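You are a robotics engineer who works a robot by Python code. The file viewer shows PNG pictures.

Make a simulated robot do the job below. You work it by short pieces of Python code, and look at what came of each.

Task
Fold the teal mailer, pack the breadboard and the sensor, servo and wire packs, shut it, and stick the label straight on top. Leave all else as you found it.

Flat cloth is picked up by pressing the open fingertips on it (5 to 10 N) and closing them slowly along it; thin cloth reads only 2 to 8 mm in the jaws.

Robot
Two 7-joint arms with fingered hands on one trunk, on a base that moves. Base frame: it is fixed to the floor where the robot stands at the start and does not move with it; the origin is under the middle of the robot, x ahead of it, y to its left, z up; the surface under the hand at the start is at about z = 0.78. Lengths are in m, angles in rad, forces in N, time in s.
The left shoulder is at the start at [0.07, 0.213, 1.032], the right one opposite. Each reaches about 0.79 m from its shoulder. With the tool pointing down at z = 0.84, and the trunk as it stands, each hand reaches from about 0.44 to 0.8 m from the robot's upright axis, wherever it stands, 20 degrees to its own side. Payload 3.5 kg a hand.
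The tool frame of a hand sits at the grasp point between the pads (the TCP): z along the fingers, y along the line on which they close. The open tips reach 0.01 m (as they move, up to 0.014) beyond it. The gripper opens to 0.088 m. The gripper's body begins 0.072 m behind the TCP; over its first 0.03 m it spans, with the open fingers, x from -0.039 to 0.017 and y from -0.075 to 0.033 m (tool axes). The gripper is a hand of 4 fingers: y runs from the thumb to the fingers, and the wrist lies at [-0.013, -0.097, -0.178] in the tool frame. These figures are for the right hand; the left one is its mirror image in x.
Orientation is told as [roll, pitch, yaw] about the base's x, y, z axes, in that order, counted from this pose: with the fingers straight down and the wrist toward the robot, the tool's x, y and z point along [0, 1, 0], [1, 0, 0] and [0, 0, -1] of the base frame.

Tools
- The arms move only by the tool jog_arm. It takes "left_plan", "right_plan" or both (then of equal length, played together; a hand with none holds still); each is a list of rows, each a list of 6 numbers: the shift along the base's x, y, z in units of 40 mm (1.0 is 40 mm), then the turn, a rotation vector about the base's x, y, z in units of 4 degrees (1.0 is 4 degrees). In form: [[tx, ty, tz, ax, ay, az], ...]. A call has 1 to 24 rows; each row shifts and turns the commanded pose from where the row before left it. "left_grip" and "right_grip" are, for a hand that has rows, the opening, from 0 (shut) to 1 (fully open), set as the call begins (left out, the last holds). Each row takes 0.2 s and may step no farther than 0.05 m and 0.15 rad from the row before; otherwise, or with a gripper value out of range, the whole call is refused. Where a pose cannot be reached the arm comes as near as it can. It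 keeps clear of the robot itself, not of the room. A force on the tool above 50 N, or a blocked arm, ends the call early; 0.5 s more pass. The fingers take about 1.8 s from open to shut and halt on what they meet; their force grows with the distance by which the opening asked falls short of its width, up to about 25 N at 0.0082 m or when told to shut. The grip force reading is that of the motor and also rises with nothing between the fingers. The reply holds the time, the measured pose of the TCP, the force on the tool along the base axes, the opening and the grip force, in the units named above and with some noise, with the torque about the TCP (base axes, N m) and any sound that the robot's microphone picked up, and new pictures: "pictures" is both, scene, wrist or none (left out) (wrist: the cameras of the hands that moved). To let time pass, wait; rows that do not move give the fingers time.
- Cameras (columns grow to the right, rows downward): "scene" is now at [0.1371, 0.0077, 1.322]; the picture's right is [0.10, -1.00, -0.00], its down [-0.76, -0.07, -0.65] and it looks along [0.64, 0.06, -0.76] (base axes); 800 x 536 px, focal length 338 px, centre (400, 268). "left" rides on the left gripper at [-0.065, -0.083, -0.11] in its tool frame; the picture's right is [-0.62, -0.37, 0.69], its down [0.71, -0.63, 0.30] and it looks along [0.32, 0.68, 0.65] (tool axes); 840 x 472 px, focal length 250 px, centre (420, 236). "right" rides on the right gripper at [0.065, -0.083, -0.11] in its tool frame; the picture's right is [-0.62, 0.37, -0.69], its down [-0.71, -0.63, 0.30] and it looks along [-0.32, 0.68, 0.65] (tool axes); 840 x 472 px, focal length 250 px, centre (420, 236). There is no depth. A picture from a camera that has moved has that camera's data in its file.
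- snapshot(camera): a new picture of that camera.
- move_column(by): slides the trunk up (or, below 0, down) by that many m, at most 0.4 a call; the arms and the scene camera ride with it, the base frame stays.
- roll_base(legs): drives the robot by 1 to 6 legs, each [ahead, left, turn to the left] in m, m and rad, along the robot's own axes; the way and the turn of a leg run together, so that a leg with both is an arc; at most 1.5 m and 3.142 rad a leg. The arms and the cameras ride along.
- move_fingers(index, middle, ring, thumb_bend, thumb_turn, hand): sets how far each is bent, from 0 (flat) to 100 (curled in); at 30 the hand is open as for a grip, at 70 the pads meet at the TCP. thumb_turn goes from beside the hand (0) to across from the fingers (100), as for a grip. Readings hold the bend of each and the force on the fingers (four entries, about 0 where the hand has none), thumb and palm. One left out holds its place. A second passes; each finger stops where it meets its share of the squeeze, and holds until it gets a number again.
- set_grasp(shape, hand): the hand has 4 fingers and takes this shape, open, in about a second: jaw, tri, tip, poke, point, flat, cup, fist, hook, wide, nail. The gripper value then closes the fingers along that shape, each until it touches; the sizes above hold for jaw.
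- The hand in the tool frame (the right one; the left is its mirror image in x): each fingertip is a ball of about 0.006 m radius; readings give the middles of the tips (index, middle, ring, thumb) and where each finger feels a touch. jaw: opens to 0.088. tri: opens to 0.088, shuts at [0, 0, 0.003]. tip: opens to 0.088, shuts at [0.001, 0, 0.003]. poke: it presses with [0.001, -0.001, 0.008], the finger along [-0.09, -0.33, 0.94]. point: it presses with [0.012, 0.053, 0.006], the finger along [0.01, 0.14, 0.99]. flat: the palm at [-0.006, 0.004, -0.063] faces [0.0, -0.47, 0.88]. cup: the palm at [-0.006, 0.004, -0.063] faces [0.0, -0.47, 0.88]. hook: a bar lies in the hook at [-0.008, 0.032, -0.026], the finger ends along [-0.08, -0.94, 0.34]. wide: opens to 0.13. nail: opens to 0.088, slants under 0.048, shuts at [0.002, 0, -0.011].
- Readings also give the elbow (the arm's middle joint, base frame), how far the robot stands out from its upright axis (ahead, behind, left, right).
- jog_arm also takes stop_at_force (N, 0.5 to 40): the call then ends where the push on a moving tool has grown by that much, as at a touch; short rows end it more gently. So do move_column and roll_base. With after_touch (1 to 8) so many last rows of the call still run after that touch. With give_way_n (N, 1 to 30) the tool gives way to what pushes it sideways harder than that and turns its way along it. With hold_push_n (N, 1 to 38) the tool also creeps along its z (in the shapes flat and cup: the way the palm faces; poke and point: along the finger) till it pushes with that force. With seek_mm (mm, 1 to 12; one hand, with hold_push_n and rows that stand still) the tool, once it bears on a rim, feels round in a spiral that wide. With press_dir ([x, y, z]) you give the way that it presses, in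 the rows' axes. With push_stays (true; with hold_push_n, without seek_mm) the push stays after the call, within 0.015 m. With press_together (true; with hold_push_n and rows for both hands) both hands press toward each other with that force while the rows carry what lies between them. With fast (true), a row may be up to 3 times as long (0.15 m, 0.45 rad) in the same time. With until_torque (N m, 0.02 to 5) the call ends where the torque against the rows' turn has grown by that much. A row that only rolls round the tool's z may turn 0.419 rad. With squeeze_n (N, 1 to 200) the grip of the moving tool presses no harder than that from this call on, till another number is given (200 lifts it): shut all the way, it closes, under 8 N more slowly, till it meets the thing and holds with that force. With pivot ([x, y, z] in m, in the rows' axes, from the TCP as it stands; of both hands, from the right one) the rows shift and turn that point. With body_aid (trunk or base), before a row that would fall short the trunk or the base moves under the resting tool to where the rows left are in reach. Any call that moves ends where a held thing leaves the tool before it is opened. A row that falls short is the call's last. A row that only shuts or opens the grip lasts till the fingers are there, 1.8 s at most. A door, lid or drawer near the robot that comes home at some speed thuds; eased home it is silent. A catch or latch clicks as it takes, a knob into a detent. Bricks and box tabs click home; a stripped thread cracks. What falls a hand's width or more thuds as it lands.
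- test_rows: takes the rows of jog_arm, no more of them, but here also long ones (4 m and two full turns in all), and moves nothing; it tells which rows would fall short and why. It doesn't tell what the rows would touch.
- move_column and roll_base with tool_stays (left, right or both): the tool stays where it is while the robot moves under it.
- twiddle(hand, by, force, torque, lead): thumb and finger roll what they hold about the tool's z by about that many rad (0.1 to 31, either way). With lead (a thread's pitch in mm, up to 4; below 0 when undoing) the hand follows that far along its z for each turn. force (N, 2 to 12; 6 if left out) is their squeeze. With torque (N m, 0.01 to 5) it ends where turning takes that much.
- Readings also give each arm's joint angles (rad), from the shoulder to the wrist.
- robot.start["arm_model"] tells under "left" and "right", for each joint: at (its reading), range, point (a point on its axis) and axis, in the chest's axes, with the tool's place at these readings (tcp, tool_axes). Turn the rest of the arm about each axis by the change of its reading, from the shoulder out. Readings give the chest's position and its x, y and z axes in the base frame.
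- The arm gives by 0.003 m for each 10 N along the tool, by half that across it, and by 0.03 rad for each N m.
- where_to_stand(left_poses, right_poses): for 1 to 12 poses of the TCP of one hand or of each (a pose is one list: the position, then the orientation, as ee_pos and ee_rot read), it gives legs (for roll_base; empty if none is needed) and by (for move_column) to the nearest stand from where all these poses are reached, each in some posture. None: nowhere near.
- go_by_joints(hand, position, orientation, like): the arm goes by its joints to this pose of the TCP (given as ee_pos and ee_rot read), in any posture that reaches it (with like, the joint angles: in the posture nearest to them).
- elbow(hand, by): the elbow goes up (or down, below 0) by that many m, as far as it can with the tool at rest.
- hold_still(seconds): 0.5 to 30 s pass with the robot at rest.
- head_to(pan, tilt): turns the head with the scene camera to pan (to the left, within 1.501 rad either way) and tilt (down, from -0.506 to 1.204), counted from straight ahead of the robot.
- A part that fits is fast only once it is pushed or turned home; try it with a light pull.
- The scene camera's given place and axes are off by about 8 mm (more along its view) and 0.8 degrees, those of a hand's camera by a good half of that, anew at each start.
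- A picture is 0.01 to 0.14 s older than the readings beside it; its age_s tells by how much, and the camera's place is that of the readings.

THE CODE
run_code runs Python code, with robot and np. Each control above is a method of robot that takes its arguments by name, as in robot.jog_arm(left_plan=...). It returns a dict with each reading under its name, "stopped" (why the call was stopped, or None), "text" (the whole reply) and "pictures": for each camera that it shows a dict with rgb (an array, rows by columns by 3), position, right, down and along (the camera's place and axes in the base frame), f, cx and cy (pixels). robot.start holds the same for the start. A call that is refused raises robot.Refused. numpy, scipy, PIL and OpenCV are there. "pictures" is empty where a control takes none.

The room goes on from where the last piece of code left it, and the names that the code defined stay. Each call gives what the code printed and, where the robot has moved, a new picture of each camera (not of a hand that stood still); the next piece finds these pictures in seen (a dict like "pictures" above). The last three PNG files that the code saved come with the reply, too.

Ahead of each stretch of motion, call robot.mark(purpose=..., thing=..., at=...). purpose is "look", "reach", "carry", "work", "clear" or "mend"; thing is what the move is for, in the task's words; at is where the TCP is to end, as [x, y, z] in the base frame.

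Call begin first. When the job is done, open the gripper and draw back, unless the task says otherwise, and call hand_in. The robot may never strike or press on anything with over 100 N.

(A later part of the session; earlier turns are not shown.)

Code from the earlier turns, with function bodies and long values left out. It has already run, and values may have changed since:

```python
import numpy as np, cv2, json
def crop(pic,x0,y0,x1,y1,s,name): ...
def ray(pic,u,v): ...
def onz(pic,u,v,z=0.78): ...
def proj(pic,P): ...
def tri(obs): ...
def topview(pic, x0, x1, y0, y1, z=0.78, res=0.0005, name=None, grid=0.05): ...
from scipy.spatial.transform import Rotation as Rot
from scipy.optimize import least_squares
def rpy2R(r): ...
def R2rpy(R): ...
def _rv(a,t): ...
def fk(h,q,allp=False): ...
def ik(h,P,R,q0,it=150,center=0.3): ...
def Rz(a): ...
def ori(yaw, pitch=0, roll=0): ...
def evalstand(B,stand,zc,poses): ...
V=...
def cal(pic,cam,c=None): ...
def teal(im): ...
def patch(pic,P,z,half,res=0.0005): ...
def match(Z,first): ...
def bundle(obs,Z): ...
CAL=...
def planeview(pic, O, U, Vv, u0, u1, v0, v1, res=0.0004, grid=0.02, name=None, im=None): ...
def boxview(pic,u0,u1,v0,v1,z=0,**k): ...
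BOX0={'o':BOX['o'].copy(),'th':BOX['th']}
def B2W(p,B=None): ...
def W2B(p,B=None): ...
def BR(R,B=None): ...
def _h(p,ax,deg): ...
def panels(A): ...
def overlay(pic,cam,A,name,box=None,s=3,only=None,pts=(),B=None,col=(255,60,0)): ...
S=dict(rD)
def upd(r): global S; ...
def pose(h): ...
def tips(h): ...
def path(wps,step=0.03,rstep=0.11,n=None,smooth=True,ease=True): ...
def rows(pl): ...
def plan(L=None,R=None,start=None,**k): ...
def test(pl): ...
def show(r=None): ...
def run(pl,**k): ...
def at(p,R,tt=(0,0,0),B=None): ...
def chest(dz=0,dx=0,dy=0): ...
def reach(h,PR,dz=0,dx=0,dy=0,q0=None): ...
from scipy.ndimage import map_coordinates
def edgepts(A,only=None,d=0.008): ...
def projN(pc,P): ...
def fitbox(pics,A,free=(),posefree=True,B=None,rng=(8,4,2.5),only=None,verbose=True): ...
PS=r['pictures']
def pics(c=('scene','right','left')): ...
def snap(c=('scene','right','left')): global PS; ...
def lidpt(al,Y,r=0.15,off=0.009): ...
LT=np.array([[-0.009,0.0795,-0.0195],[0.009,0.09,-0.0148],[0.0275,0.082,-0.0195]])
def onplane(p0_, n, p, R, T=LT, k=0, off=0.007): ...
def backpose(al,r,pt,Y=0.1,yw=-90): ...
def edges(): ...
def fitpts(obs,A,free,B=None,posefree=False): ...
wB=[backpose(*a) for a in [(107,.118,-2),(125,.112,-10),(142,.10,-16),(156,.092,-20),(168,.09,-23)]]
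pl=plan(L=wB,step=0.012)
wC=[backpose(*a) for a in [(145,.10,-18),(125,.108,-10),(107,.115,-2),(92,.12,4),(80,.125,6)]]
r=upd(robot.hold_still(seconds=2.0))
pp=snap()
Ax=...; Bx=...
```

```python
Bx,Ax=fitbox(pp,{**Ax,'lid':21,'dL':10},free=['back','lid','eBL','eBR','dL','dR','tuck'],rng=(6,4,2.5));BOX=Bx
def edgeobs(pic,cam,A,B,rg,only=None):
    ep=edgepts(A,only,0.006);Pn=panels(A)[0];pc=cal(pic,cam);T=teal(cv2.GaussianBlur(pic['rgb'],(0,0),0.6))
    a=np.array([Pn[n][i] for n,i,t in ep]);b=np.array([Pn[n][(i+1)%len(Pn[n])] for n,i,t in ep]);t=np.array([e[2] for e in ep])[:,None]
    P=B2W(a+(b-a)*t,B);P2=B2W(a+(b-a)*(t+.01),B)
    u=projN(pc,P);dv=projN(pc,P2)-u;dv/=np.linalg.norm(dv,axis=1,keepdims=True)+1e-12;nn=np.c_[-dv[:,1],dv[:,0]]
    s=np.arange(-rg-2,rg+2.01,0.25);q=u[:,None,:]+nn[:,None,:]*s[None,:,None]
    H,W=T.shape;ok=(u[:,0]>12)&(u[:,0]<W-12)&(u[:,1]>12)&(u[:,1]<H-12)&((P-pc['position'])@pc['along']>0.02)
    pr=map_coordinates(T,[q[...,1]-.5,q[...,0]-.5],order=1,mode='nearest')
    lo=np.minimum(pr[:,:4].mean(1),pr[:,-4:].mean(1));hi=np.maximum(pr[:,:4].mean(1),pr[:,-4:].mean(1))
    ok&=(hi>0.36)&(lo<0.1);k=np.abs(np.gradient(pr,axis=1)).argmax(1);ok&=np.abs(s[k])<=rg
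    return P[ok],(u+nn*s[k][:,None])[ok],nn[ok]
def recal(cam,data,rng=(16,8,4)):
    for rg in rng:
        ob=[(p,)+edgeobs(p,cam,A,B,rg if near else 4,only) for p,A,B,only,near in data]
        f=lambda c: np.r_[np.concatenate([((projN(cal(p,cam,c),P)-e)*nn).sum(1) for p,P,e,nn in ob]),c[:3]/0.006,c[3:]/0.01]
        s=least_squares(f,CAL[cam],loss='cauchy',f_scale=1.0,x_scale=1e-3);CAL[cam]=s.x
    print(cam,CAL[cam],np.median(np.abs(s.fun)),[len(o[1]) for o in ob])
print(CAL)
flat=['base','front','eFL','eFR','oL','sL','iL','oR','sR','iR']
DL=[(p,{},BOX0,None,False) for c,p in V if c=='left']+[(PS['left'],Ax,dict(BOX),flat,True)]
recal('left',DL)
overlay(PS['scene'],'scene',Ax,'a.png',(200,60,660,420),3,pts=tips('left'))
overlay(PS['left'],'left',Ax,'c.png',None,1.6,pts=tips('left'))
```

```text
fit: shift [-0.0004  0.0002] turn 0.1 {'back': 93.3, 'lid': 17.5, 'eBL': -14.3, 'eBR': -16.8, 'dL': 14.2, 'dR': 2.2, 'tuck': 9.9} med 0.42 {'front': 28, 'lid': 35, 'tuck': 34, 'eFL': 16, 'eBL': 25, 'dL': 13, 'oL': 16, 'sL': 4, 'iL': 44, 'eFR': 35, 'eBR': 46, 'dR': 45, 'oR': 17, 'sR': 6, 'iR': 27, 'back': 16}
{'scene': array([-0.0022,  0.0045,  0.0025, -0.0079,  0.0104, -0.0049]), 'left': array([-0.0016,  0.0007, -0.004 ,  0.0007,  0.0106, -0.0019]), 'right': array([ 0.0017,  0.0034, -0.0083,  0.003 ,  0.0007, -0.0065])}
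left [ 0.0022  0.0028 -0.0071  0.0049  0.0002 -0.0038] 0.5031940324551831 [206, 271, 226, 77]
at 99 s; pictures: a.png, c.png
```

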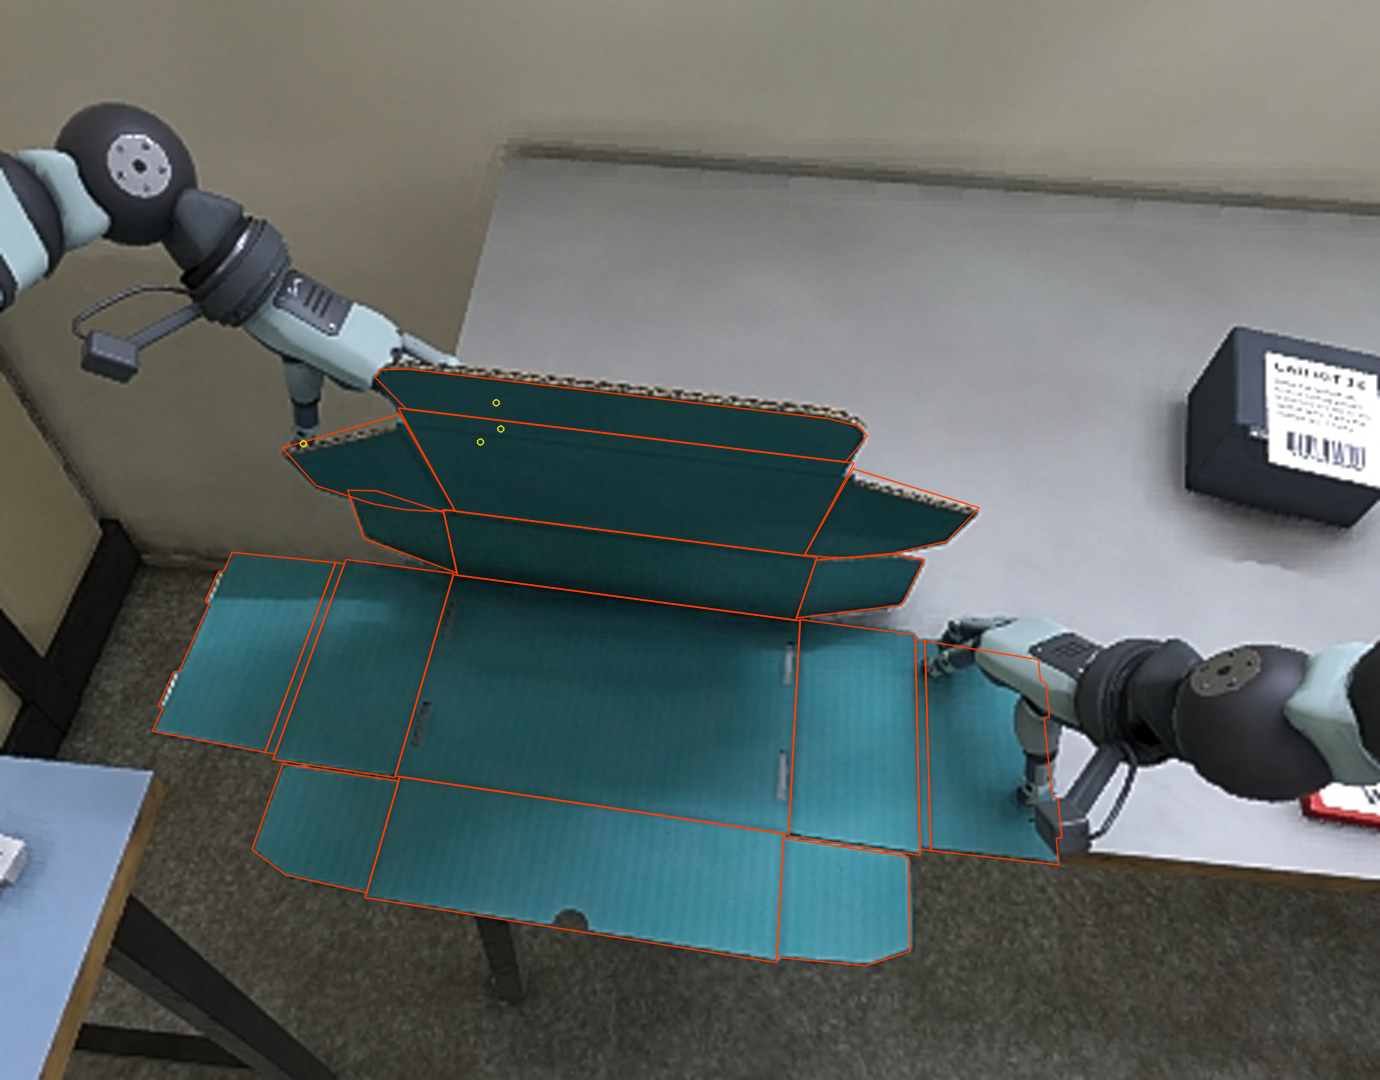

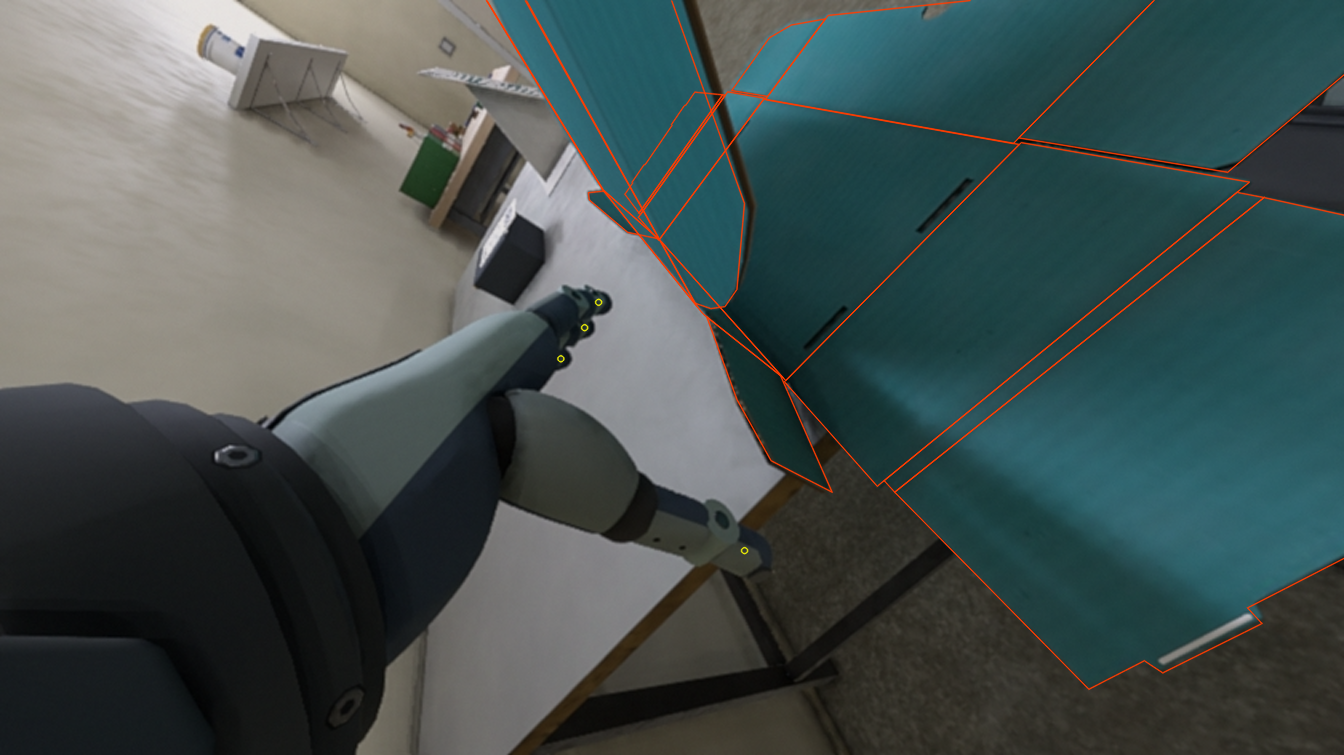

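```python
def handsph(h,T=None):
    T=np.array(S[h+'_fingertips'] if T is None else T,float);m=1 if h=='left' else -1;out=[]
    def cap(n,a,b,r0,r1,k=5):
        for t in np.linspace(0,1,k): out.append((n,np.array(a)*(1-t)+np.array(b)*t,r0+(r1-r0)*t))
    for i,(x,L) in enumerate([(-.008,.069),(.009,.076),(.026,.071)]):
        a=np.array([m*x,.024,-.057]);t=T[i];d=np.linalg.norm(t-a);u=(t-a)/d;nrm=np.array([0,u[2],-u[1]])
        pip=a+u*d*.5+nrm*np.sqrt(max((L/2)**2-(d/2)**2,0))*.85
        cap('f%d'%i,a,pip,.009,.0085,4);cap('tip%d'%i,pip,t,.008,.006,5)
    for x in [-.004,.009,.023]: cap('palm',[m*x,.016,-.063],[m*(.009+(x-.009)*.7),-.035,-.102],.014,.02)
    tb=np.array([-m*.002,-.022,-.07]);tm=tb*.45+T[3]*.55+[0,-.01,0]
    cap('thb',tb,tm,.015,.009,4);cap('tip3',tm,T[3],.008,.006,4)
    cap('cuff',[m*.013,-.055,-.122],[m*.013,-.097,-.178],.034,.04,4)
    cap('cam',[-m*.068,-.09,-.117],[-m*.02,-.07,-.135],.018,.008,4)
    return [o[0] for o in out],np.array([o[1] for o in out]),np.array([o[2] for o in out])
def polydist(poly,Q):
    n=np.cross(poly[1]-poly[0],poly[-1]-poly[0]);n/=np.linalg.norm(n);d=(Q-poly[0])@n;Qp=Q-d[:,None]*n
    best=np.full(len(Q),9.);wind=np.zeros(len(Q))
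    for a,b in zip(poly,np.roll(poly,-1,0)):
        t=np.clip((Q-a)@(b-a)/((b-a)@(b-a)),0,1);best=np.minimum(best,np.linalg.norm(Q-a-t[:,None]*(b-a),axis=1))
        u=a-Qp;v=b-Qp;wind+=np.arctan2(np.cross(u,v)@n,(u*v).sum(1))
    return np.where(np.abs(wind)>3,np.abs(d),best)
def clear(h,PR,A,T=None,lim=0.012,B=None,other=None):
    N,C,Rr=handsph(h,T);Qw=PR[0]+C@PR[1].T;Q=W2B(Qw,B);res={}
    for n,poly in panels(A)[0].items():
        d=polydist(poly,Q)-Rr
        for k in np.where(d<lim)[0]: res[(N[k],n)]=min(res.get((N[k],n),9),d[k])
    d=np.linalg.norm(np.maximum(np.c_[Qw[:,0]-0.45,0.645-Qw[:,1],Qw[:,2]-0.845],0),axis=1)-Rr
    if d.min()<0.02: res[(N[d.argmin()],'BLUE')]=d.min()
    if other is not None:
        o='right' if h=='left' else 'left';N2,C2,R2=handsph(o);Q2=other[0]+C2@other[1].T
        D=np.linalg.norm(Qw[:,None]-Q2[None],axis=2)-Rr[:,None]-R2[None];i,j=np.unravel_index(D.argmin(),D.shape)
        if D.min()<0.04: res[(N[i],'other '+N2[j])]=D.min()
    return ' '.join('%s/%s:%d'%(a,b,round(v*1000)) for (a,b),v in sorted(res.items(),key=lambda z:z[1])[:7])
N,C,Rr=handsph('left');P,R=pose('left')
overlay(PS['scene'],'scene',None,'a.png',(200,80,400,240),6,pts=P+C@R.T)
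def earpose(e,yw,pt,rho=0.055,h=0.022,fx=1,sy=1,k=1,T=None,off=0.008,roll=0):
    T=LT if T is None else T;e=np.radians(e);H=np.array([fx*0.079,sy*0.12,0])
    u=np.array([-fx*np.sin(e),sy*np.cos(e),0]);n=np.array([fx*np.cos(e),sy*np.sin(e),0])
    return onplane(H,n,H+u*rho+n*off+[0,0,h],ori(yw,pt,roll),T,k,off)
E=[(-30,-92,-6,.05,.04),(-10,-90,-10,.045,.024),(15,-88,-12,.048,.02),(45,-82,-12,.05,.018),(75,-75,-12,.054,.018),(100,-68,-13,.056,.018),(125,-62,-14,.06,.018),(148,-58,-15,.064,.018)]
wE=[earpose(*e) for e in E]
for e,w in zip(E,wE): print(e[0],W2B(w[0]+LT[1]@w[1].T),clear('left',w,{**Ax,'eBL':max(e[0],-14)}))
w0=at([0.122,0.14,0.075],ori(-92,-2),LT[1])
pl=plan(L=[w0]+wE,step=0.014);t=test(pl)
```

```text
-30 [0.1287 0.149  0.04  ] 
-10 [0.1138 0.1596 0.024 ] f0/eBL:0 tip0/eBL:0
15 [0.0892 0.1724 0.02  ] tip0/eBL:2 f0/eBL:7
45 [0.0555 0.1672 0.018 ] tip0/eBL:1
75 [0.0292 0.1426 0.018 ] tip0/eBL:1 tip1/eBL:4
100 [0.0225 0.1182 0.018 ] tip1/eBL:3 tip0/eBL:5
125 [0.0253 0.0921 0.018 ] tip1/eBL:2 tip2/eBL:6 tip0/eBL:11
148 [0.0364 0.0712 0.018 ] tip2/eBL:1 cuff/dL:4 tip1/eBL:4
Traceback (most recent call last):
  File "code44", line 45, in <module>
    pl=plan(L=[w0]+wE,step=0.014);t=test(pl)
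                                    ~~~~^^^^
  File "code12", line 79, in test
    r=robot.test_rows(**{k:v for k,v in pl.items()});print(len(list(pl.values())[0]),'rows:',r['text'][:900]);return r
Refused: the rows must be a list of 1 to 24 entries
at 99 s; pictures: a.png
```

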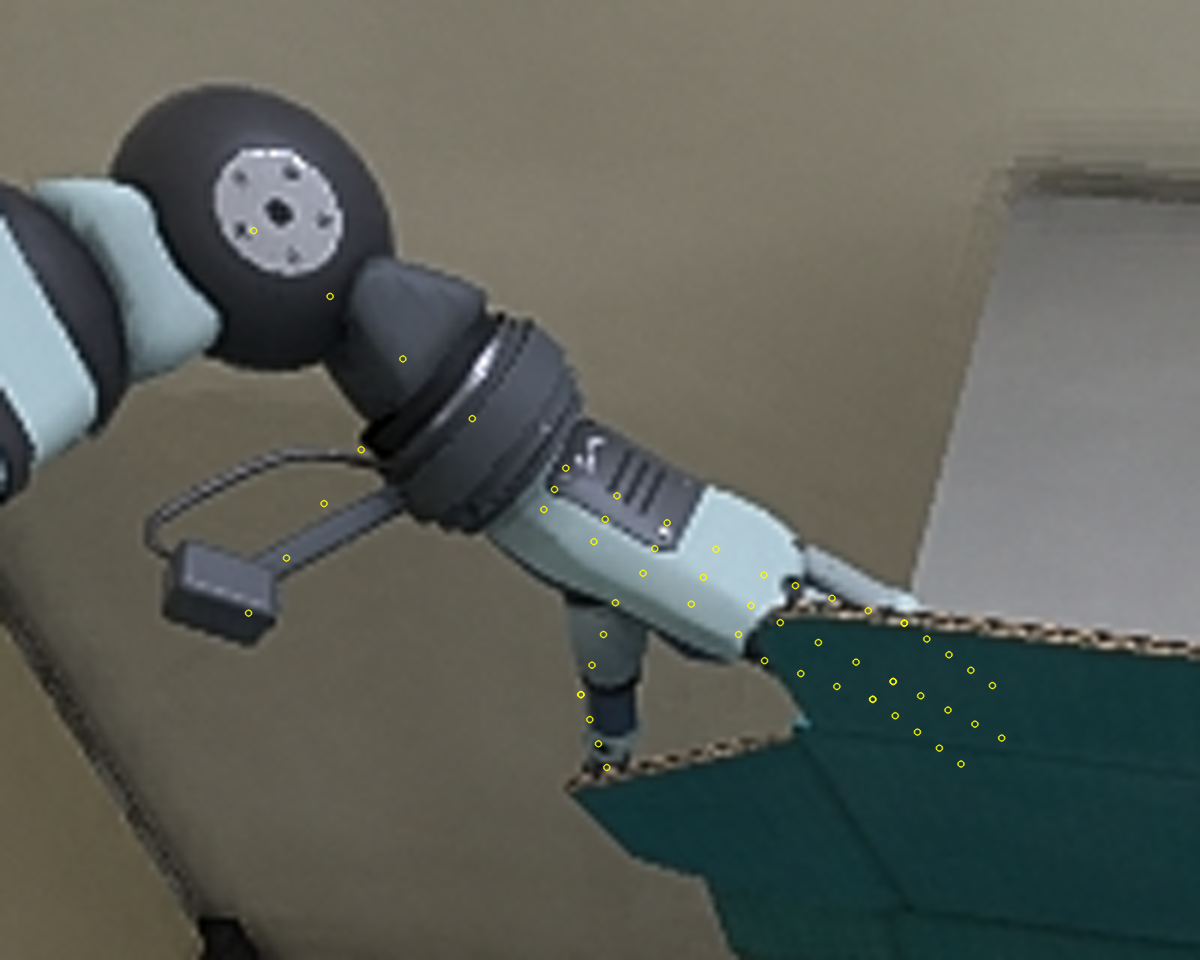

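```python
def test(pl):
    n=len(list(pl.values())[0]);q=pl
    if n>24:
        k=int(np.ceil(n/24));q={}
        for a,b in pl.items():
            b=np.array(b);q[a]=[]
            for i in range(0,n,k):
                Rr=Rot.identity()
                for x in b[i:i+k]: Rr=Rot.from_rotvec(np.radians(x[3:]*4))*Rr
                q[a].append(np.r_[b[i:i+k,:3].sum(0),np.degrees(Rr.as_rotvec())/4].tolist())
    r=robot.test_rows(**q);tx=r['text'];ok='every row' in tx;print(n,'rows:','ok' if ok else tx[:700]);return ok
E=[(-30,-92,-6,.05,.04),(-10,-90,-10,.045,.024),(15,-88,-12,.048,.02),(45,-80,-12,.05,.018),(75,-70,-12,.054,.018),(100,-62,-12,.056,.018),(125,-55,-12,.06,.018),(148,-50,-12,.062,.018)]
wE=[earpose(*e) for e in E]
for e,w in zip(E[-3:],wE[-3:]): print(e[0],clear('left',w,{**Ax,'eBL':max(e[0],-14)}))
pl=plan(L=[w0]+wE,step=0.016)
if test(pl):
    robot.mark(purpose="work", thing="teal mailer: left back ear", at=wE[-1][0].round(3).tolist())
    r=run({'left_plan':pl['left_plan']})
    r=upd(robot.hold_still(seconds=1.5));print(r['time_s'],r['left_finger forces'],r['left_mean force'])
    pp=snap()
    Bx,A2=fitbox(pp,{**Ax,'eBL':145,'back':85},free=['back','lid'],rng=(14,8,4,2.5))
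    overlay(PS['scene'],'scene',A2,'a.png',(200,60,660,420),3,pts=tips('left'),B=Bx)
    overlay(PS['left'],'left',A2,'c.png',None,1.6,pts=tips('left'),B=Bx)
```

```text
100 tip1/eBL:3 tip0/eBL:3
125 tip1/eBL:2 tip2/eBL:8 tip0/eBL:9
148 tip2/eBL:2 tip1/eBL:2
23 rows: ok
t 106.5 stopped: None
  left B [-0.0257  0.135   0.0212] F [0.  0.8 0. ] w 0.114 ff [0.0, 0.6, 0.0, 0.0, 0.1, 0.1] q [ 2.28 -0.18 -0.3   2.04 -0.69  0.02 -0.86]
  right B [ 0.0097 -0.2404  0.0085] F [-0.9 -1.2 24.3] w 0.0801 ff [0.0, 8.8, 0.0, 0.0, 16.0, 0.0] q [ 2.21  0.81  0.3   2.16  0.1   0.35 -1.14]
108.1 [0.1, 0.5, 0.3, 0.0, 0.0, 0.0] [-0.63, 0.32, 0.32]
fit: shift [-0.0009  0.0006] turn -0.08 {'back': 87.8, 'lid': 17.8} med 0.52 {'front': 40, 'back': 8, 'lid': 4, 'tuck': 38, 'eFL': 26, 'eBL': 10, 'dL': 16, 'oL': 8, 'sL': 5, 'iL': 32, 'eFR': 16, 'eBR': 32, 'dR': 21, 'oR': 26, 'sR': 2, 'iR': 24, 'base': 6}
at 109 s; pictures: scene, left, a.png, c.png
```

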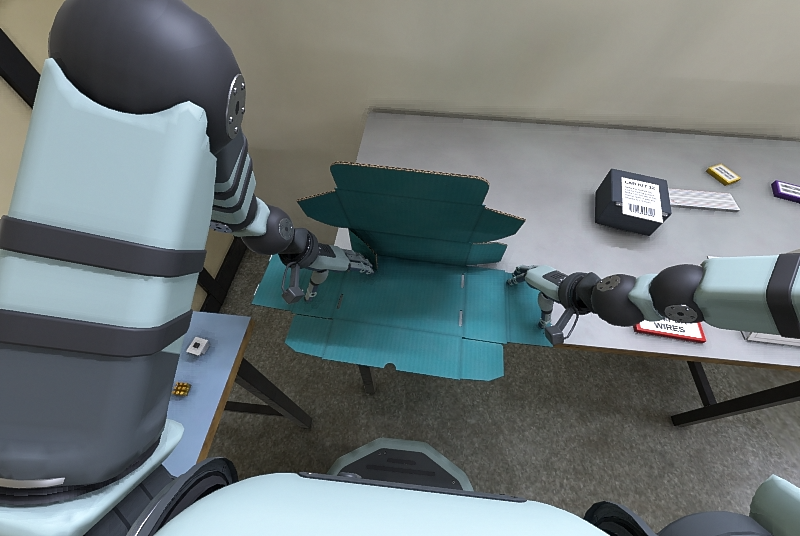

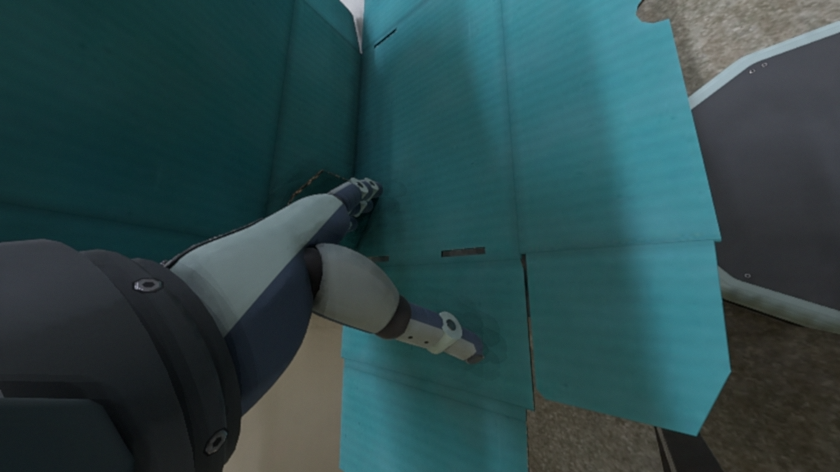

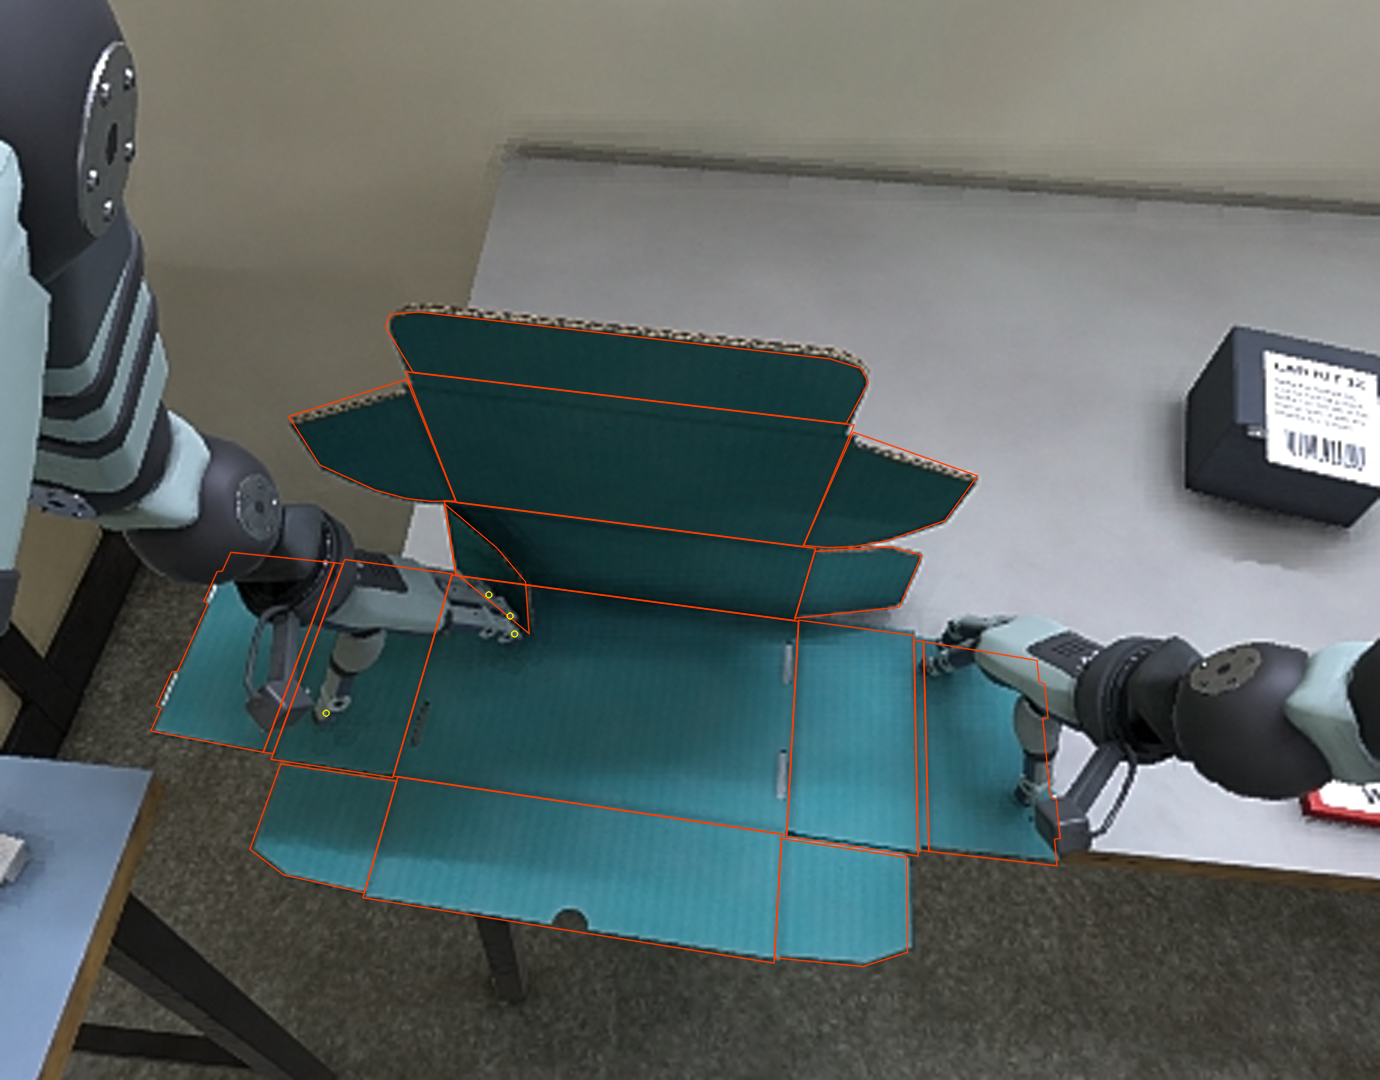

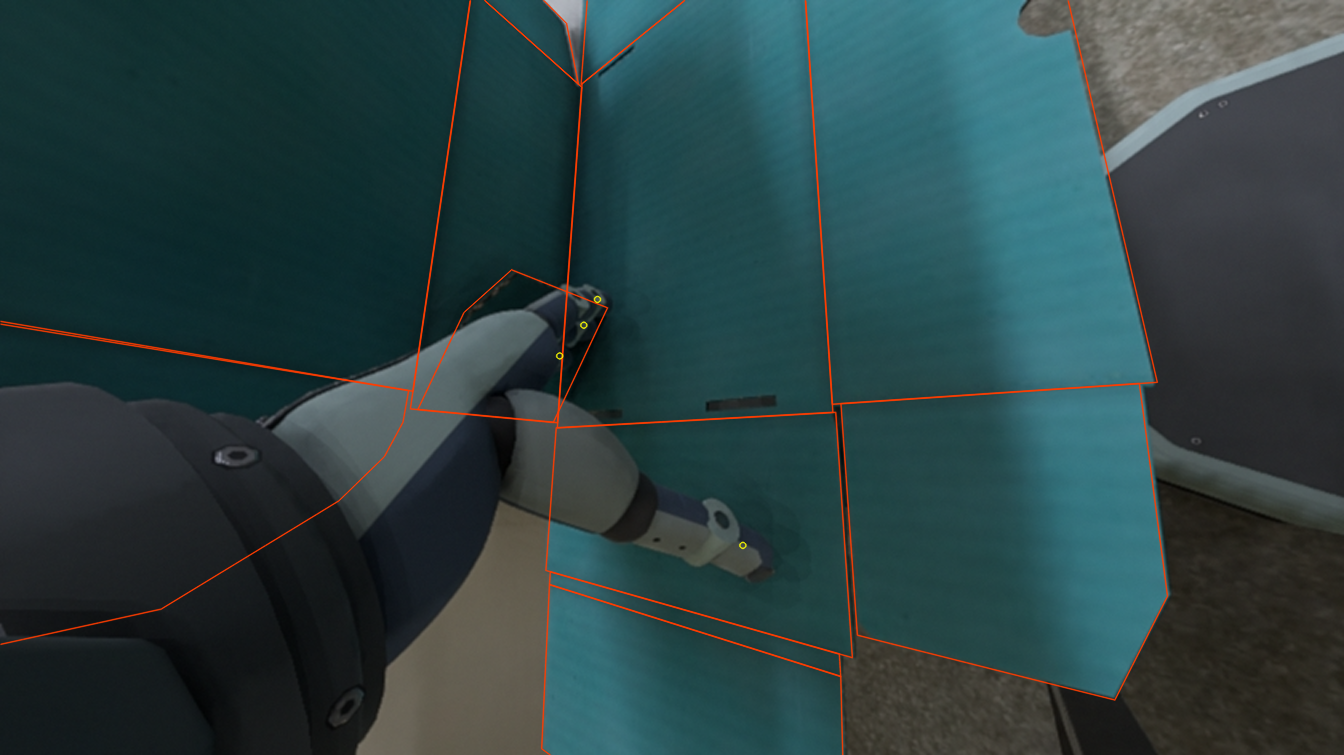

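```python
P,R=pose('left')
wL=[at([0.0,0.075,0.022],ori(-50,-12),LT[1]),at([-0.04,0.075,0.04],ori(-50,-8),LT[1])]
robot.mark(purpose="clear", thing="teal mailer: left back ear", at=wL[-1][0].round(3).tolist())
r=run(plan(L=wL,step=0.02))
pp=snap()
Bx,Ax=fitbox(pp,{**A2,'eBL':85,'back':90,'lid':20,'tuck':3},free=['back','lid'],rng=(8,4,2.5));BOX=Bx
overlay(PS['scene'],'scene',Ax,'a.png',(250,130,560,360),4.5)
overlay(PS['left'],'left',Ax,'c.png',None,1.6)
def frontpose(f,r,pt,Y=0.03,yw=-45,off=0.008,T=None,k=1):
    a=np.radians(f);H=np.array([-0.079,0,0]);u=np.array([-np.cos(a),0,np.sin(a)]);n=np.array([-np.sin(a),0,-np.cos(a)])
    return onplane(H,n,H+u*r+n*off+[0,Y,0],ori(yw,pt),LT if T is None else T,k,off)
gH=at([0.018,-0.035,0.008],ori(85,2,-8))
print(clear('right',gH,{**Ax,'front':146},lim=0.02),'|',clear('right',gH,{**Ax,'front':95},lim=0.02),'|',clear('right',gH,{**Ax,'front':125},lim=0.02))
for dz in [0,0.1,0.18]:
  for dx in [0,-0.06]:
    print(dz,dx,'hold',reach('right',gH,dz,dx)[0],[reach('left',w,dz,dx)[0] for w in [at([-0.175,0.05,-0.025],ori(-45,10),LT[1]),frontpose(45,.062,8),frontpose(90,.062,0),frontpose(146,.062,-15)]],
      'side',[reach('left',w,dz,dx)[0] for w in [at([0.03,0.3,-0.025],ori(-80,10),LT[1]),at([0,0.118,0.03],ori(-90,0))]])
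```

```text
t 111.4 stopped: None
  left B [-0.1068  0.14    0.0386] F [-1.   0.4  0.4] w 0.114 ff [0.0, 0.0, 0.0, 0.1, 0.1, 0.1] q [ 2.38 -0.1  -0.37  2.4  -0.77  0.17 -1.15]
  right B [ 0.0098 -0.2405  0.0085] F [-0.1 -2.5 24.2] w 0.0801 ff [0.0, 9.0, 0.0, 0.0, 15.8, 0.0] q [ 2.21  0.81  0.3   2.16  0.09  0.35 -1.14]
fit: shift [-0.      0.0012] turn -0.26 {'back': 86.2, 'lid': 22.2} med 0.69 {'front': 51, 'back': 2, 'lid': 2, 'tuck': 38, 'eFL': 20, 'eBL': 7, 'dL': 23, 'oL': 11, 'sL': 3, 'iL': 36, 'eFR': 13, 'eBR': 37, 'dR': 35, 'oR': 16, 'sR': 2, 'iR': 23, 'base': 7}
tip3/base:1 tip0/base:1 tip1/base:1 tip2/base:7 cuff/dR:8 thb/front:11 cuff/lid:14 | tip3/base:1 tip0/base:1 tip1/base:1 tip2/base:7 cuff/dR:8 cuff/lid:14 cam/front:16 | tip3/base:1 tip0/base:1 tip1/base:1 tip2/base:7 cuff/dR:8 cuff/lid:14
0 0 hold 0.67 ['X30', 'X120', 'X102', '0.15'] side ['0.50', '0.50']
0 -0.06 hold 0.60 ['0.05', 'X19', '0.04', '0.38'] side ['X21', '0.50']
0.1 0 hold 0.60 ['0.34', '0.13', '0.06', '0.30'] side ['X17', '0.50']
0.1 -0.06 hold 0.53 ['0.43', '0.26', '0.24', '0.50'] side ['X57', '0.53']
0.18 0 hold 0.53 ['0.50', '0.45', '0.33', '0.49'] side ['X58', '0.50']
0.18 -0.06 hold 0.49 ['0.50', '0.50', '0.47', '0.50'] side ['X93', '0.56']
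at 112 s; pictures: scene, left, a.png, c.png
```

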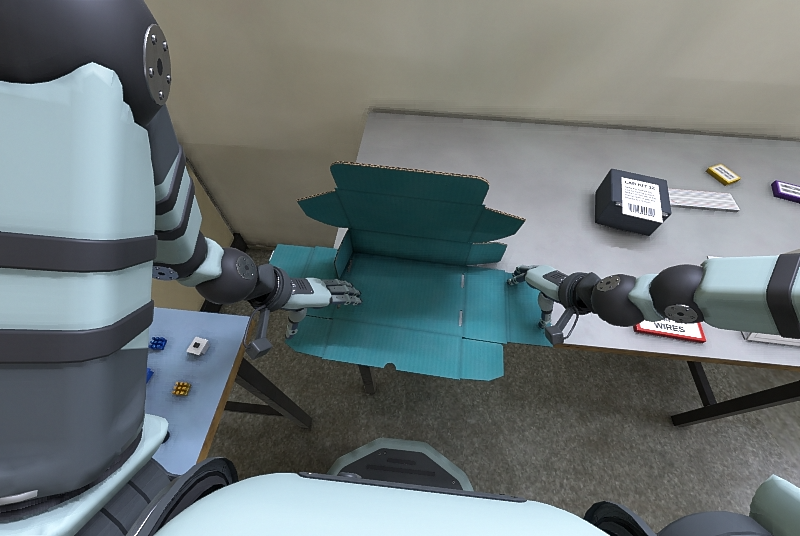

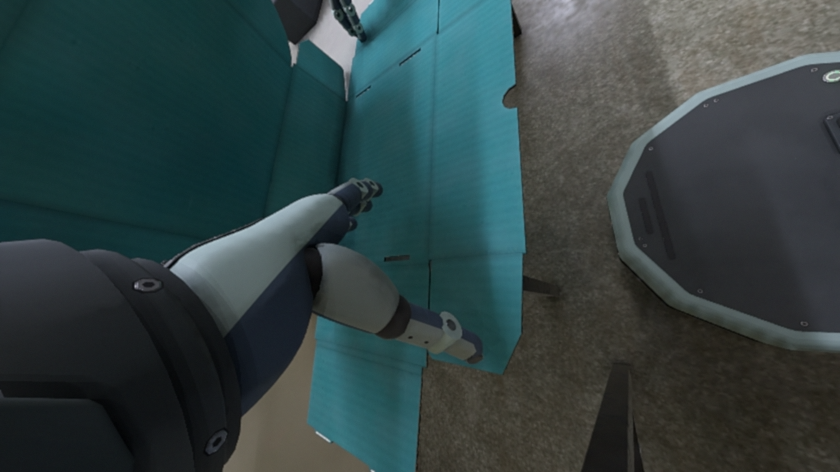

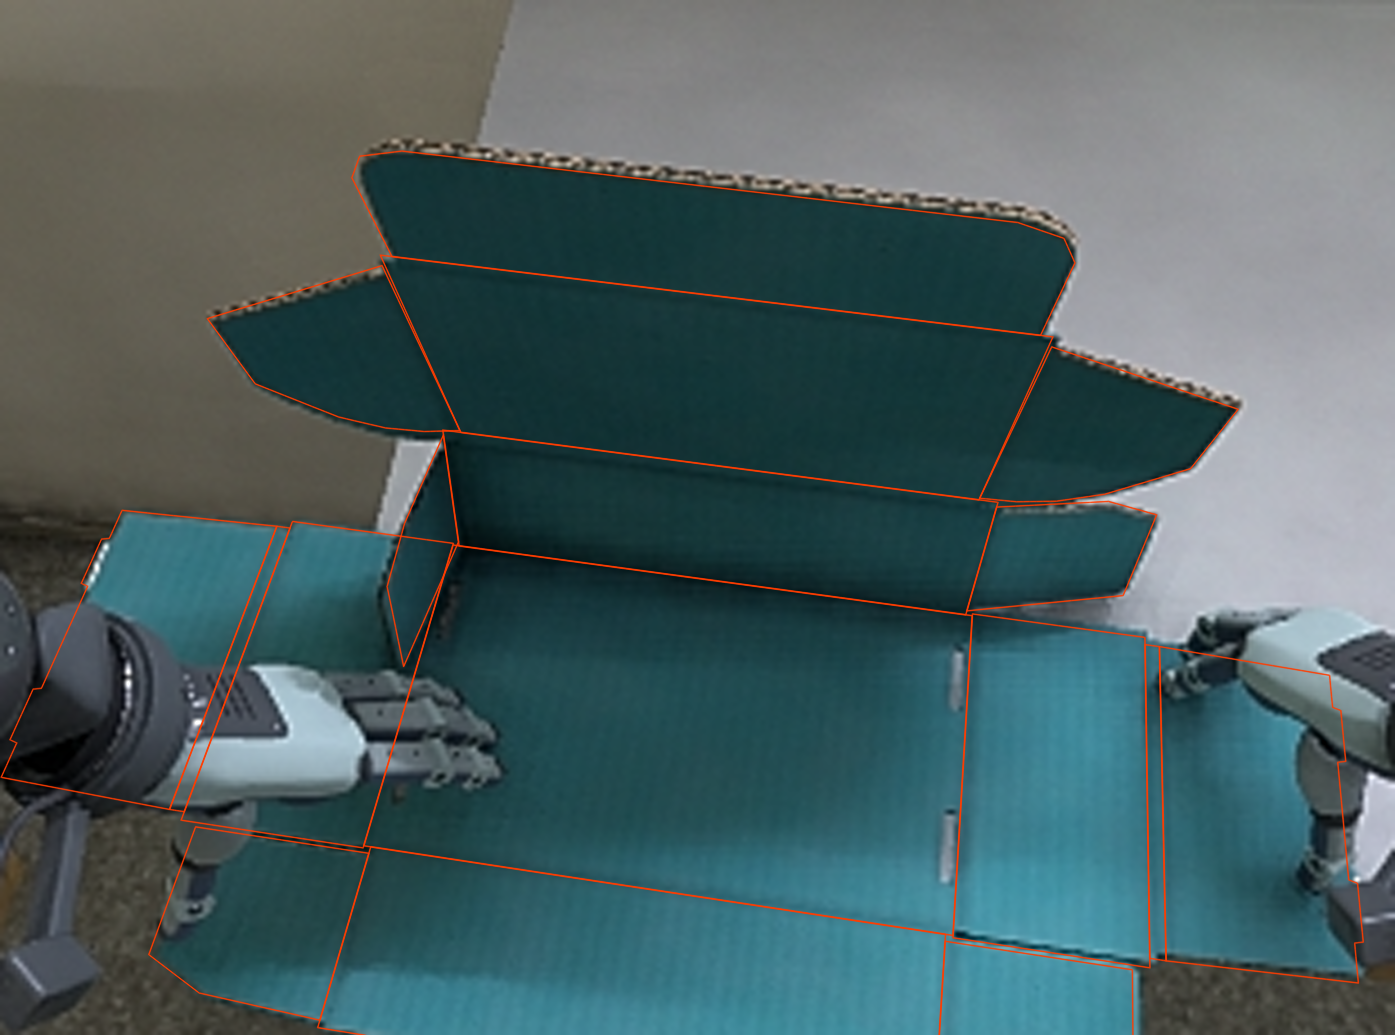

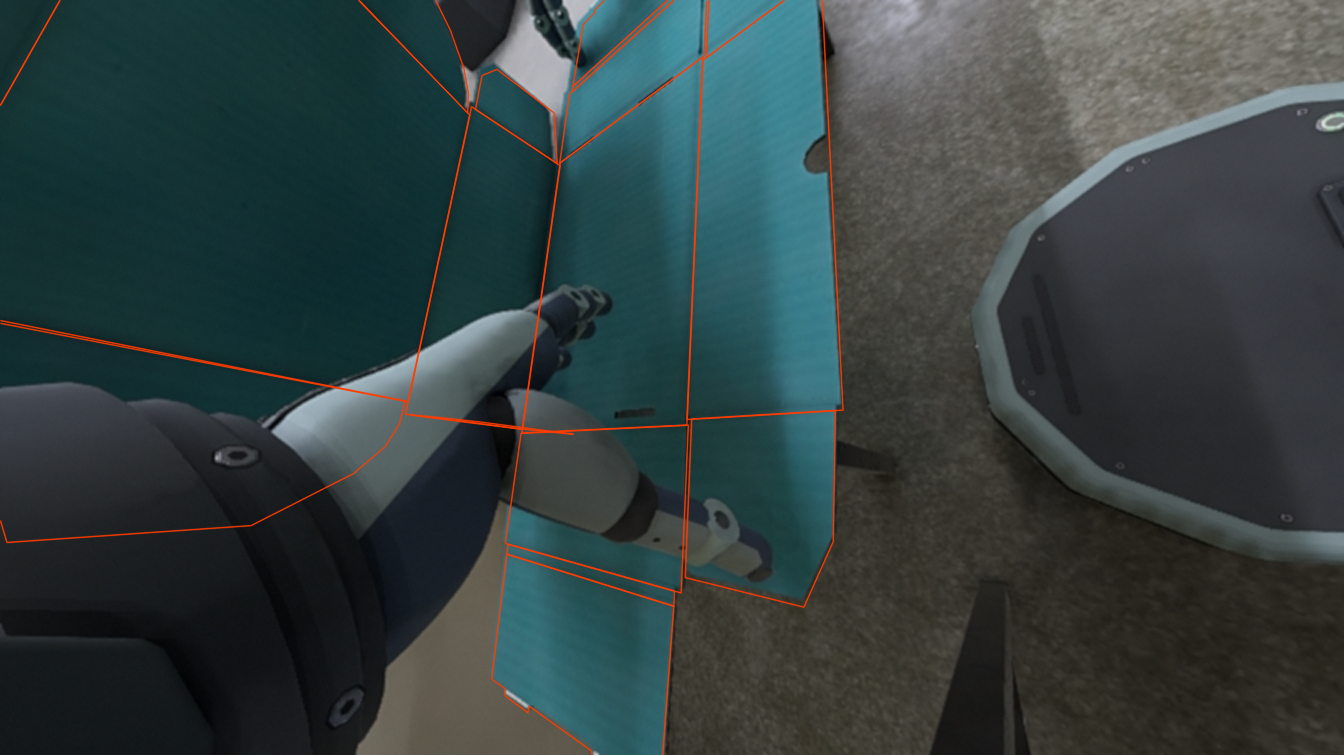

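```python
Ax.update(eBL=84,back=89,lid=19)
pre=at([-0.178,0.065,-0.026],ori(-45,10),LT[1]);und=at([-0.138,0.03,-0.026],ori(-45,10),LT[1])
robot.mark(purpose="reach", thing="teal mailer: front wall", at=und[0].round(3).tolist())
r=upd(robot.move_column(by=0.15,tool_stays='both'));show(r)
upd(robot.head_to(pan=0.0,tilt=1.08))
P,R=pose('right')
gH=at([0.018,-0.035,0.016],ori(84,2,-8))
wR=[(P+[0,0,0.02],R),at([-0.005,-0.17,0.04],ori(55,2,-5)),at([0.012,-0.06,0.03],ori(80,2,-8)),gH]
wL=[at([-0.15,0.075,0.045],ori(-47,2),LT[1]),at([-0.182,0.07,0.012],ori(-45,8),LT[1]),pre,und]
pl=plan(L=wL,R=wR,step=0.025);test(pl)
for w in wR: print('R',clear('right',w,Ax,lim=0.015))
for w in wL: print('L',clear('left',w,Ax,lim=0.015,other=gH))
```

```text
t 115.0 stopped: None
  left B [-0.1074  0.1385  0.038 ] F [-0.3 -0.1  0.5] w 0.114 ff [0.1, 0.1, 0.0, 0.1, 0.1, 0.1] q [ 1.84  0.   -0.26  2.09 -0.74  0.44 -1.22]
  right B [ 0.0112 -0.2413  0.0084] F [-1.3 -2.2 27. ] w 0.0801 ff [0.0, 12.0, 0.0, 0.1, 14.7, 0.0] q [ 1.63  0.7   0.38  1.81 -0.25  0.43 -1.31]
12 rows: ok
R 
R 
R cuff/dR:15
R cuff/dR:5 tip3/base:9 tip0/base:9 cuff/lid:10 tip1/base:11 tip2/base:15
L 
L 
L cuff/BLUE:-6
L f2/front:-6 tip2/front:-5 f1/front:4 tip1/front:5 tip0/front:9 f0/front:13
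at 117 s; pictures: scene
```

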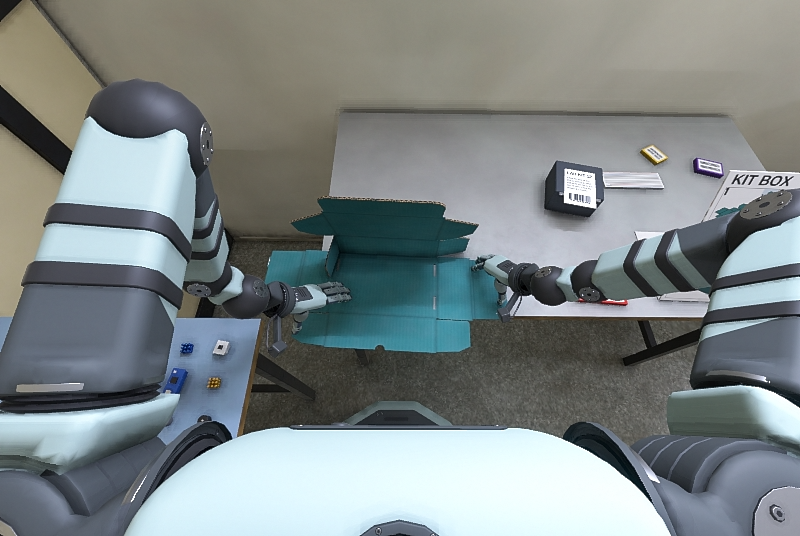

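```python
def cmd(h):
    P,R=pose(h);F=np.array(S.get(h+'_mean force') or S[h+'_contact_force'])
    if np.linalg.norm(F)<2.5: return P,R
    z=R[:,2];Fz=(F@z)*z
    return P-0.0003*Fz-0.00015*(F-Fz),R
def plan(L=None,R=None,start=None,**k):
    w={h:[(start or {}).get(h) or cmd(h)]+list(x) for h,x in [('left',L),('right',R)] if x}
    n=k.pop('n',None) or max(len(path(x,**k))-1 for x in w.values())
    return {h+'_plan':rows(path(x,n=n,**k)) for h,x in w.items()}
pre=at([-0.182,0.022,-0.033],ori(-40,10),LT[1]);und=at([-0.143,-0.008,-0.033],ori(-40,10),LT[1])
wL=[at([-0.15,0.045,0.045],ori(-44,2),LT[1]),at([-0.186,0.028,0.01],ori(-40,8),LT[1]),pre,und]
gH=at([0.016,-0.04,0.013],ori(83,2,-9))
wR=[(P+[0,0,0.02],R),at([-0.005,-0.17,0.04],ori(55,2,-5)),at([0.01,-0.06,0.03],ori(80,2,-9)),gH]
for w in wL: print('L',clear('left',w,Ax,lim=0.015,other=gH))
pl=plan(L=wL,R=wR,step=0.025)
if test(pl):
    r=run(pl)
    r=run({'right_plan':[[0,0,-0.12,0,0,0]]+[[0]*6]*4},hold_push_n=24,press_dir=[0,0,-1],push_stays=True)
    pp=snap()
    Bx,Ax=fitbox(pp,Ax,free=['back','lid','front'],rng=(8,4,2.5));BOX=Bx
    print(W2B(tips('right')),W2B(tips('left')))
    overlay(PS['scene'],'scene',Ax,'a.png',(230,170,560,420),4,pts=tips('left'))
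```

```text
L 
L 
L 
L f2/front:2 tip2/front:2 f1/front:14 tip1/front:15
13 rows: ok
t 122.6 stopped: None
  left B [-0.2118  0.0419 -0.0621] F [ 0.1 -0.6  0.1] w 0.114 ff [0.1, 0.0, 0.0, 0.1, 0.0, 0.1] q [ 0.88  0.56  0.48  1.91 -1.05  0.66 -2.27]
  right B [ 0.0157 -0.0435  0.0095] F [-0.4  0.3  0.9] w 0.0874 ff [0.2, 0.0, 0.0, 0.0, 0.8, 0.0] q [ 1.59  0.16  0.47  1.53 -0.21  0.08 -1.63]
t 124.1 stopped: None left_mean force: [-0.16, -0.14, -0.03] right_mean force: [-3.4, -1.1, 23.99]
  left B [-0.2139  0.0398 -0.063 ] F [ 0.6  1.3 -0.7] w 0.114 ff [0.0, 0.0, 0.1, 0.1, 0.1, 0.0] q [ 0.88  0.56  0.48  1.91 -1.05  0.67 -2.26]
  right B [ 0.0154 -0.0416  0.0067] F [-2.8 -3.7 24.8] w 0.0863 ff [0.5, 10.8, 0.0, 0.0, 13.9, 0.0] q [ 1.57  0.15  0.47  1.5  -0.22  0.08 -1.63]
fit: shift [-0.0003  0.0011] turn -0.01 {'back': 87.9, 'lid': 20.0, 'front': -0.9} med 0.75 {'base': 10, 'front': 38, 'back': 13, 'lid': 14, 'tuck': 35, 'eFL': 19, 'eBL': 17, 'dL': 49, 'oL': 9, 'sL': 3, 'iL': 56, 'eFR': 22, 'dR': 23, 'oR': 18, 'sR': 13, 'iR': 62, 'eBR': 16}
[[ 0.0171  0.0078  0.0059]
 [ 0.0307  0.0051  0.0072]
 [ 0.0447  0.0051  0.0122]
 [ 0.0094 -0.0947  0.005 ]] [[-0.1621 -0.0179 -0.0281]
 [-0.1431 -0.0091 -0.033 ]
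 [-0.1365  0.01   -0.0299]
 [-0.2506  0.0648 -0.0719]]
at 124 s; pictures: scene, right, left, a.png
```

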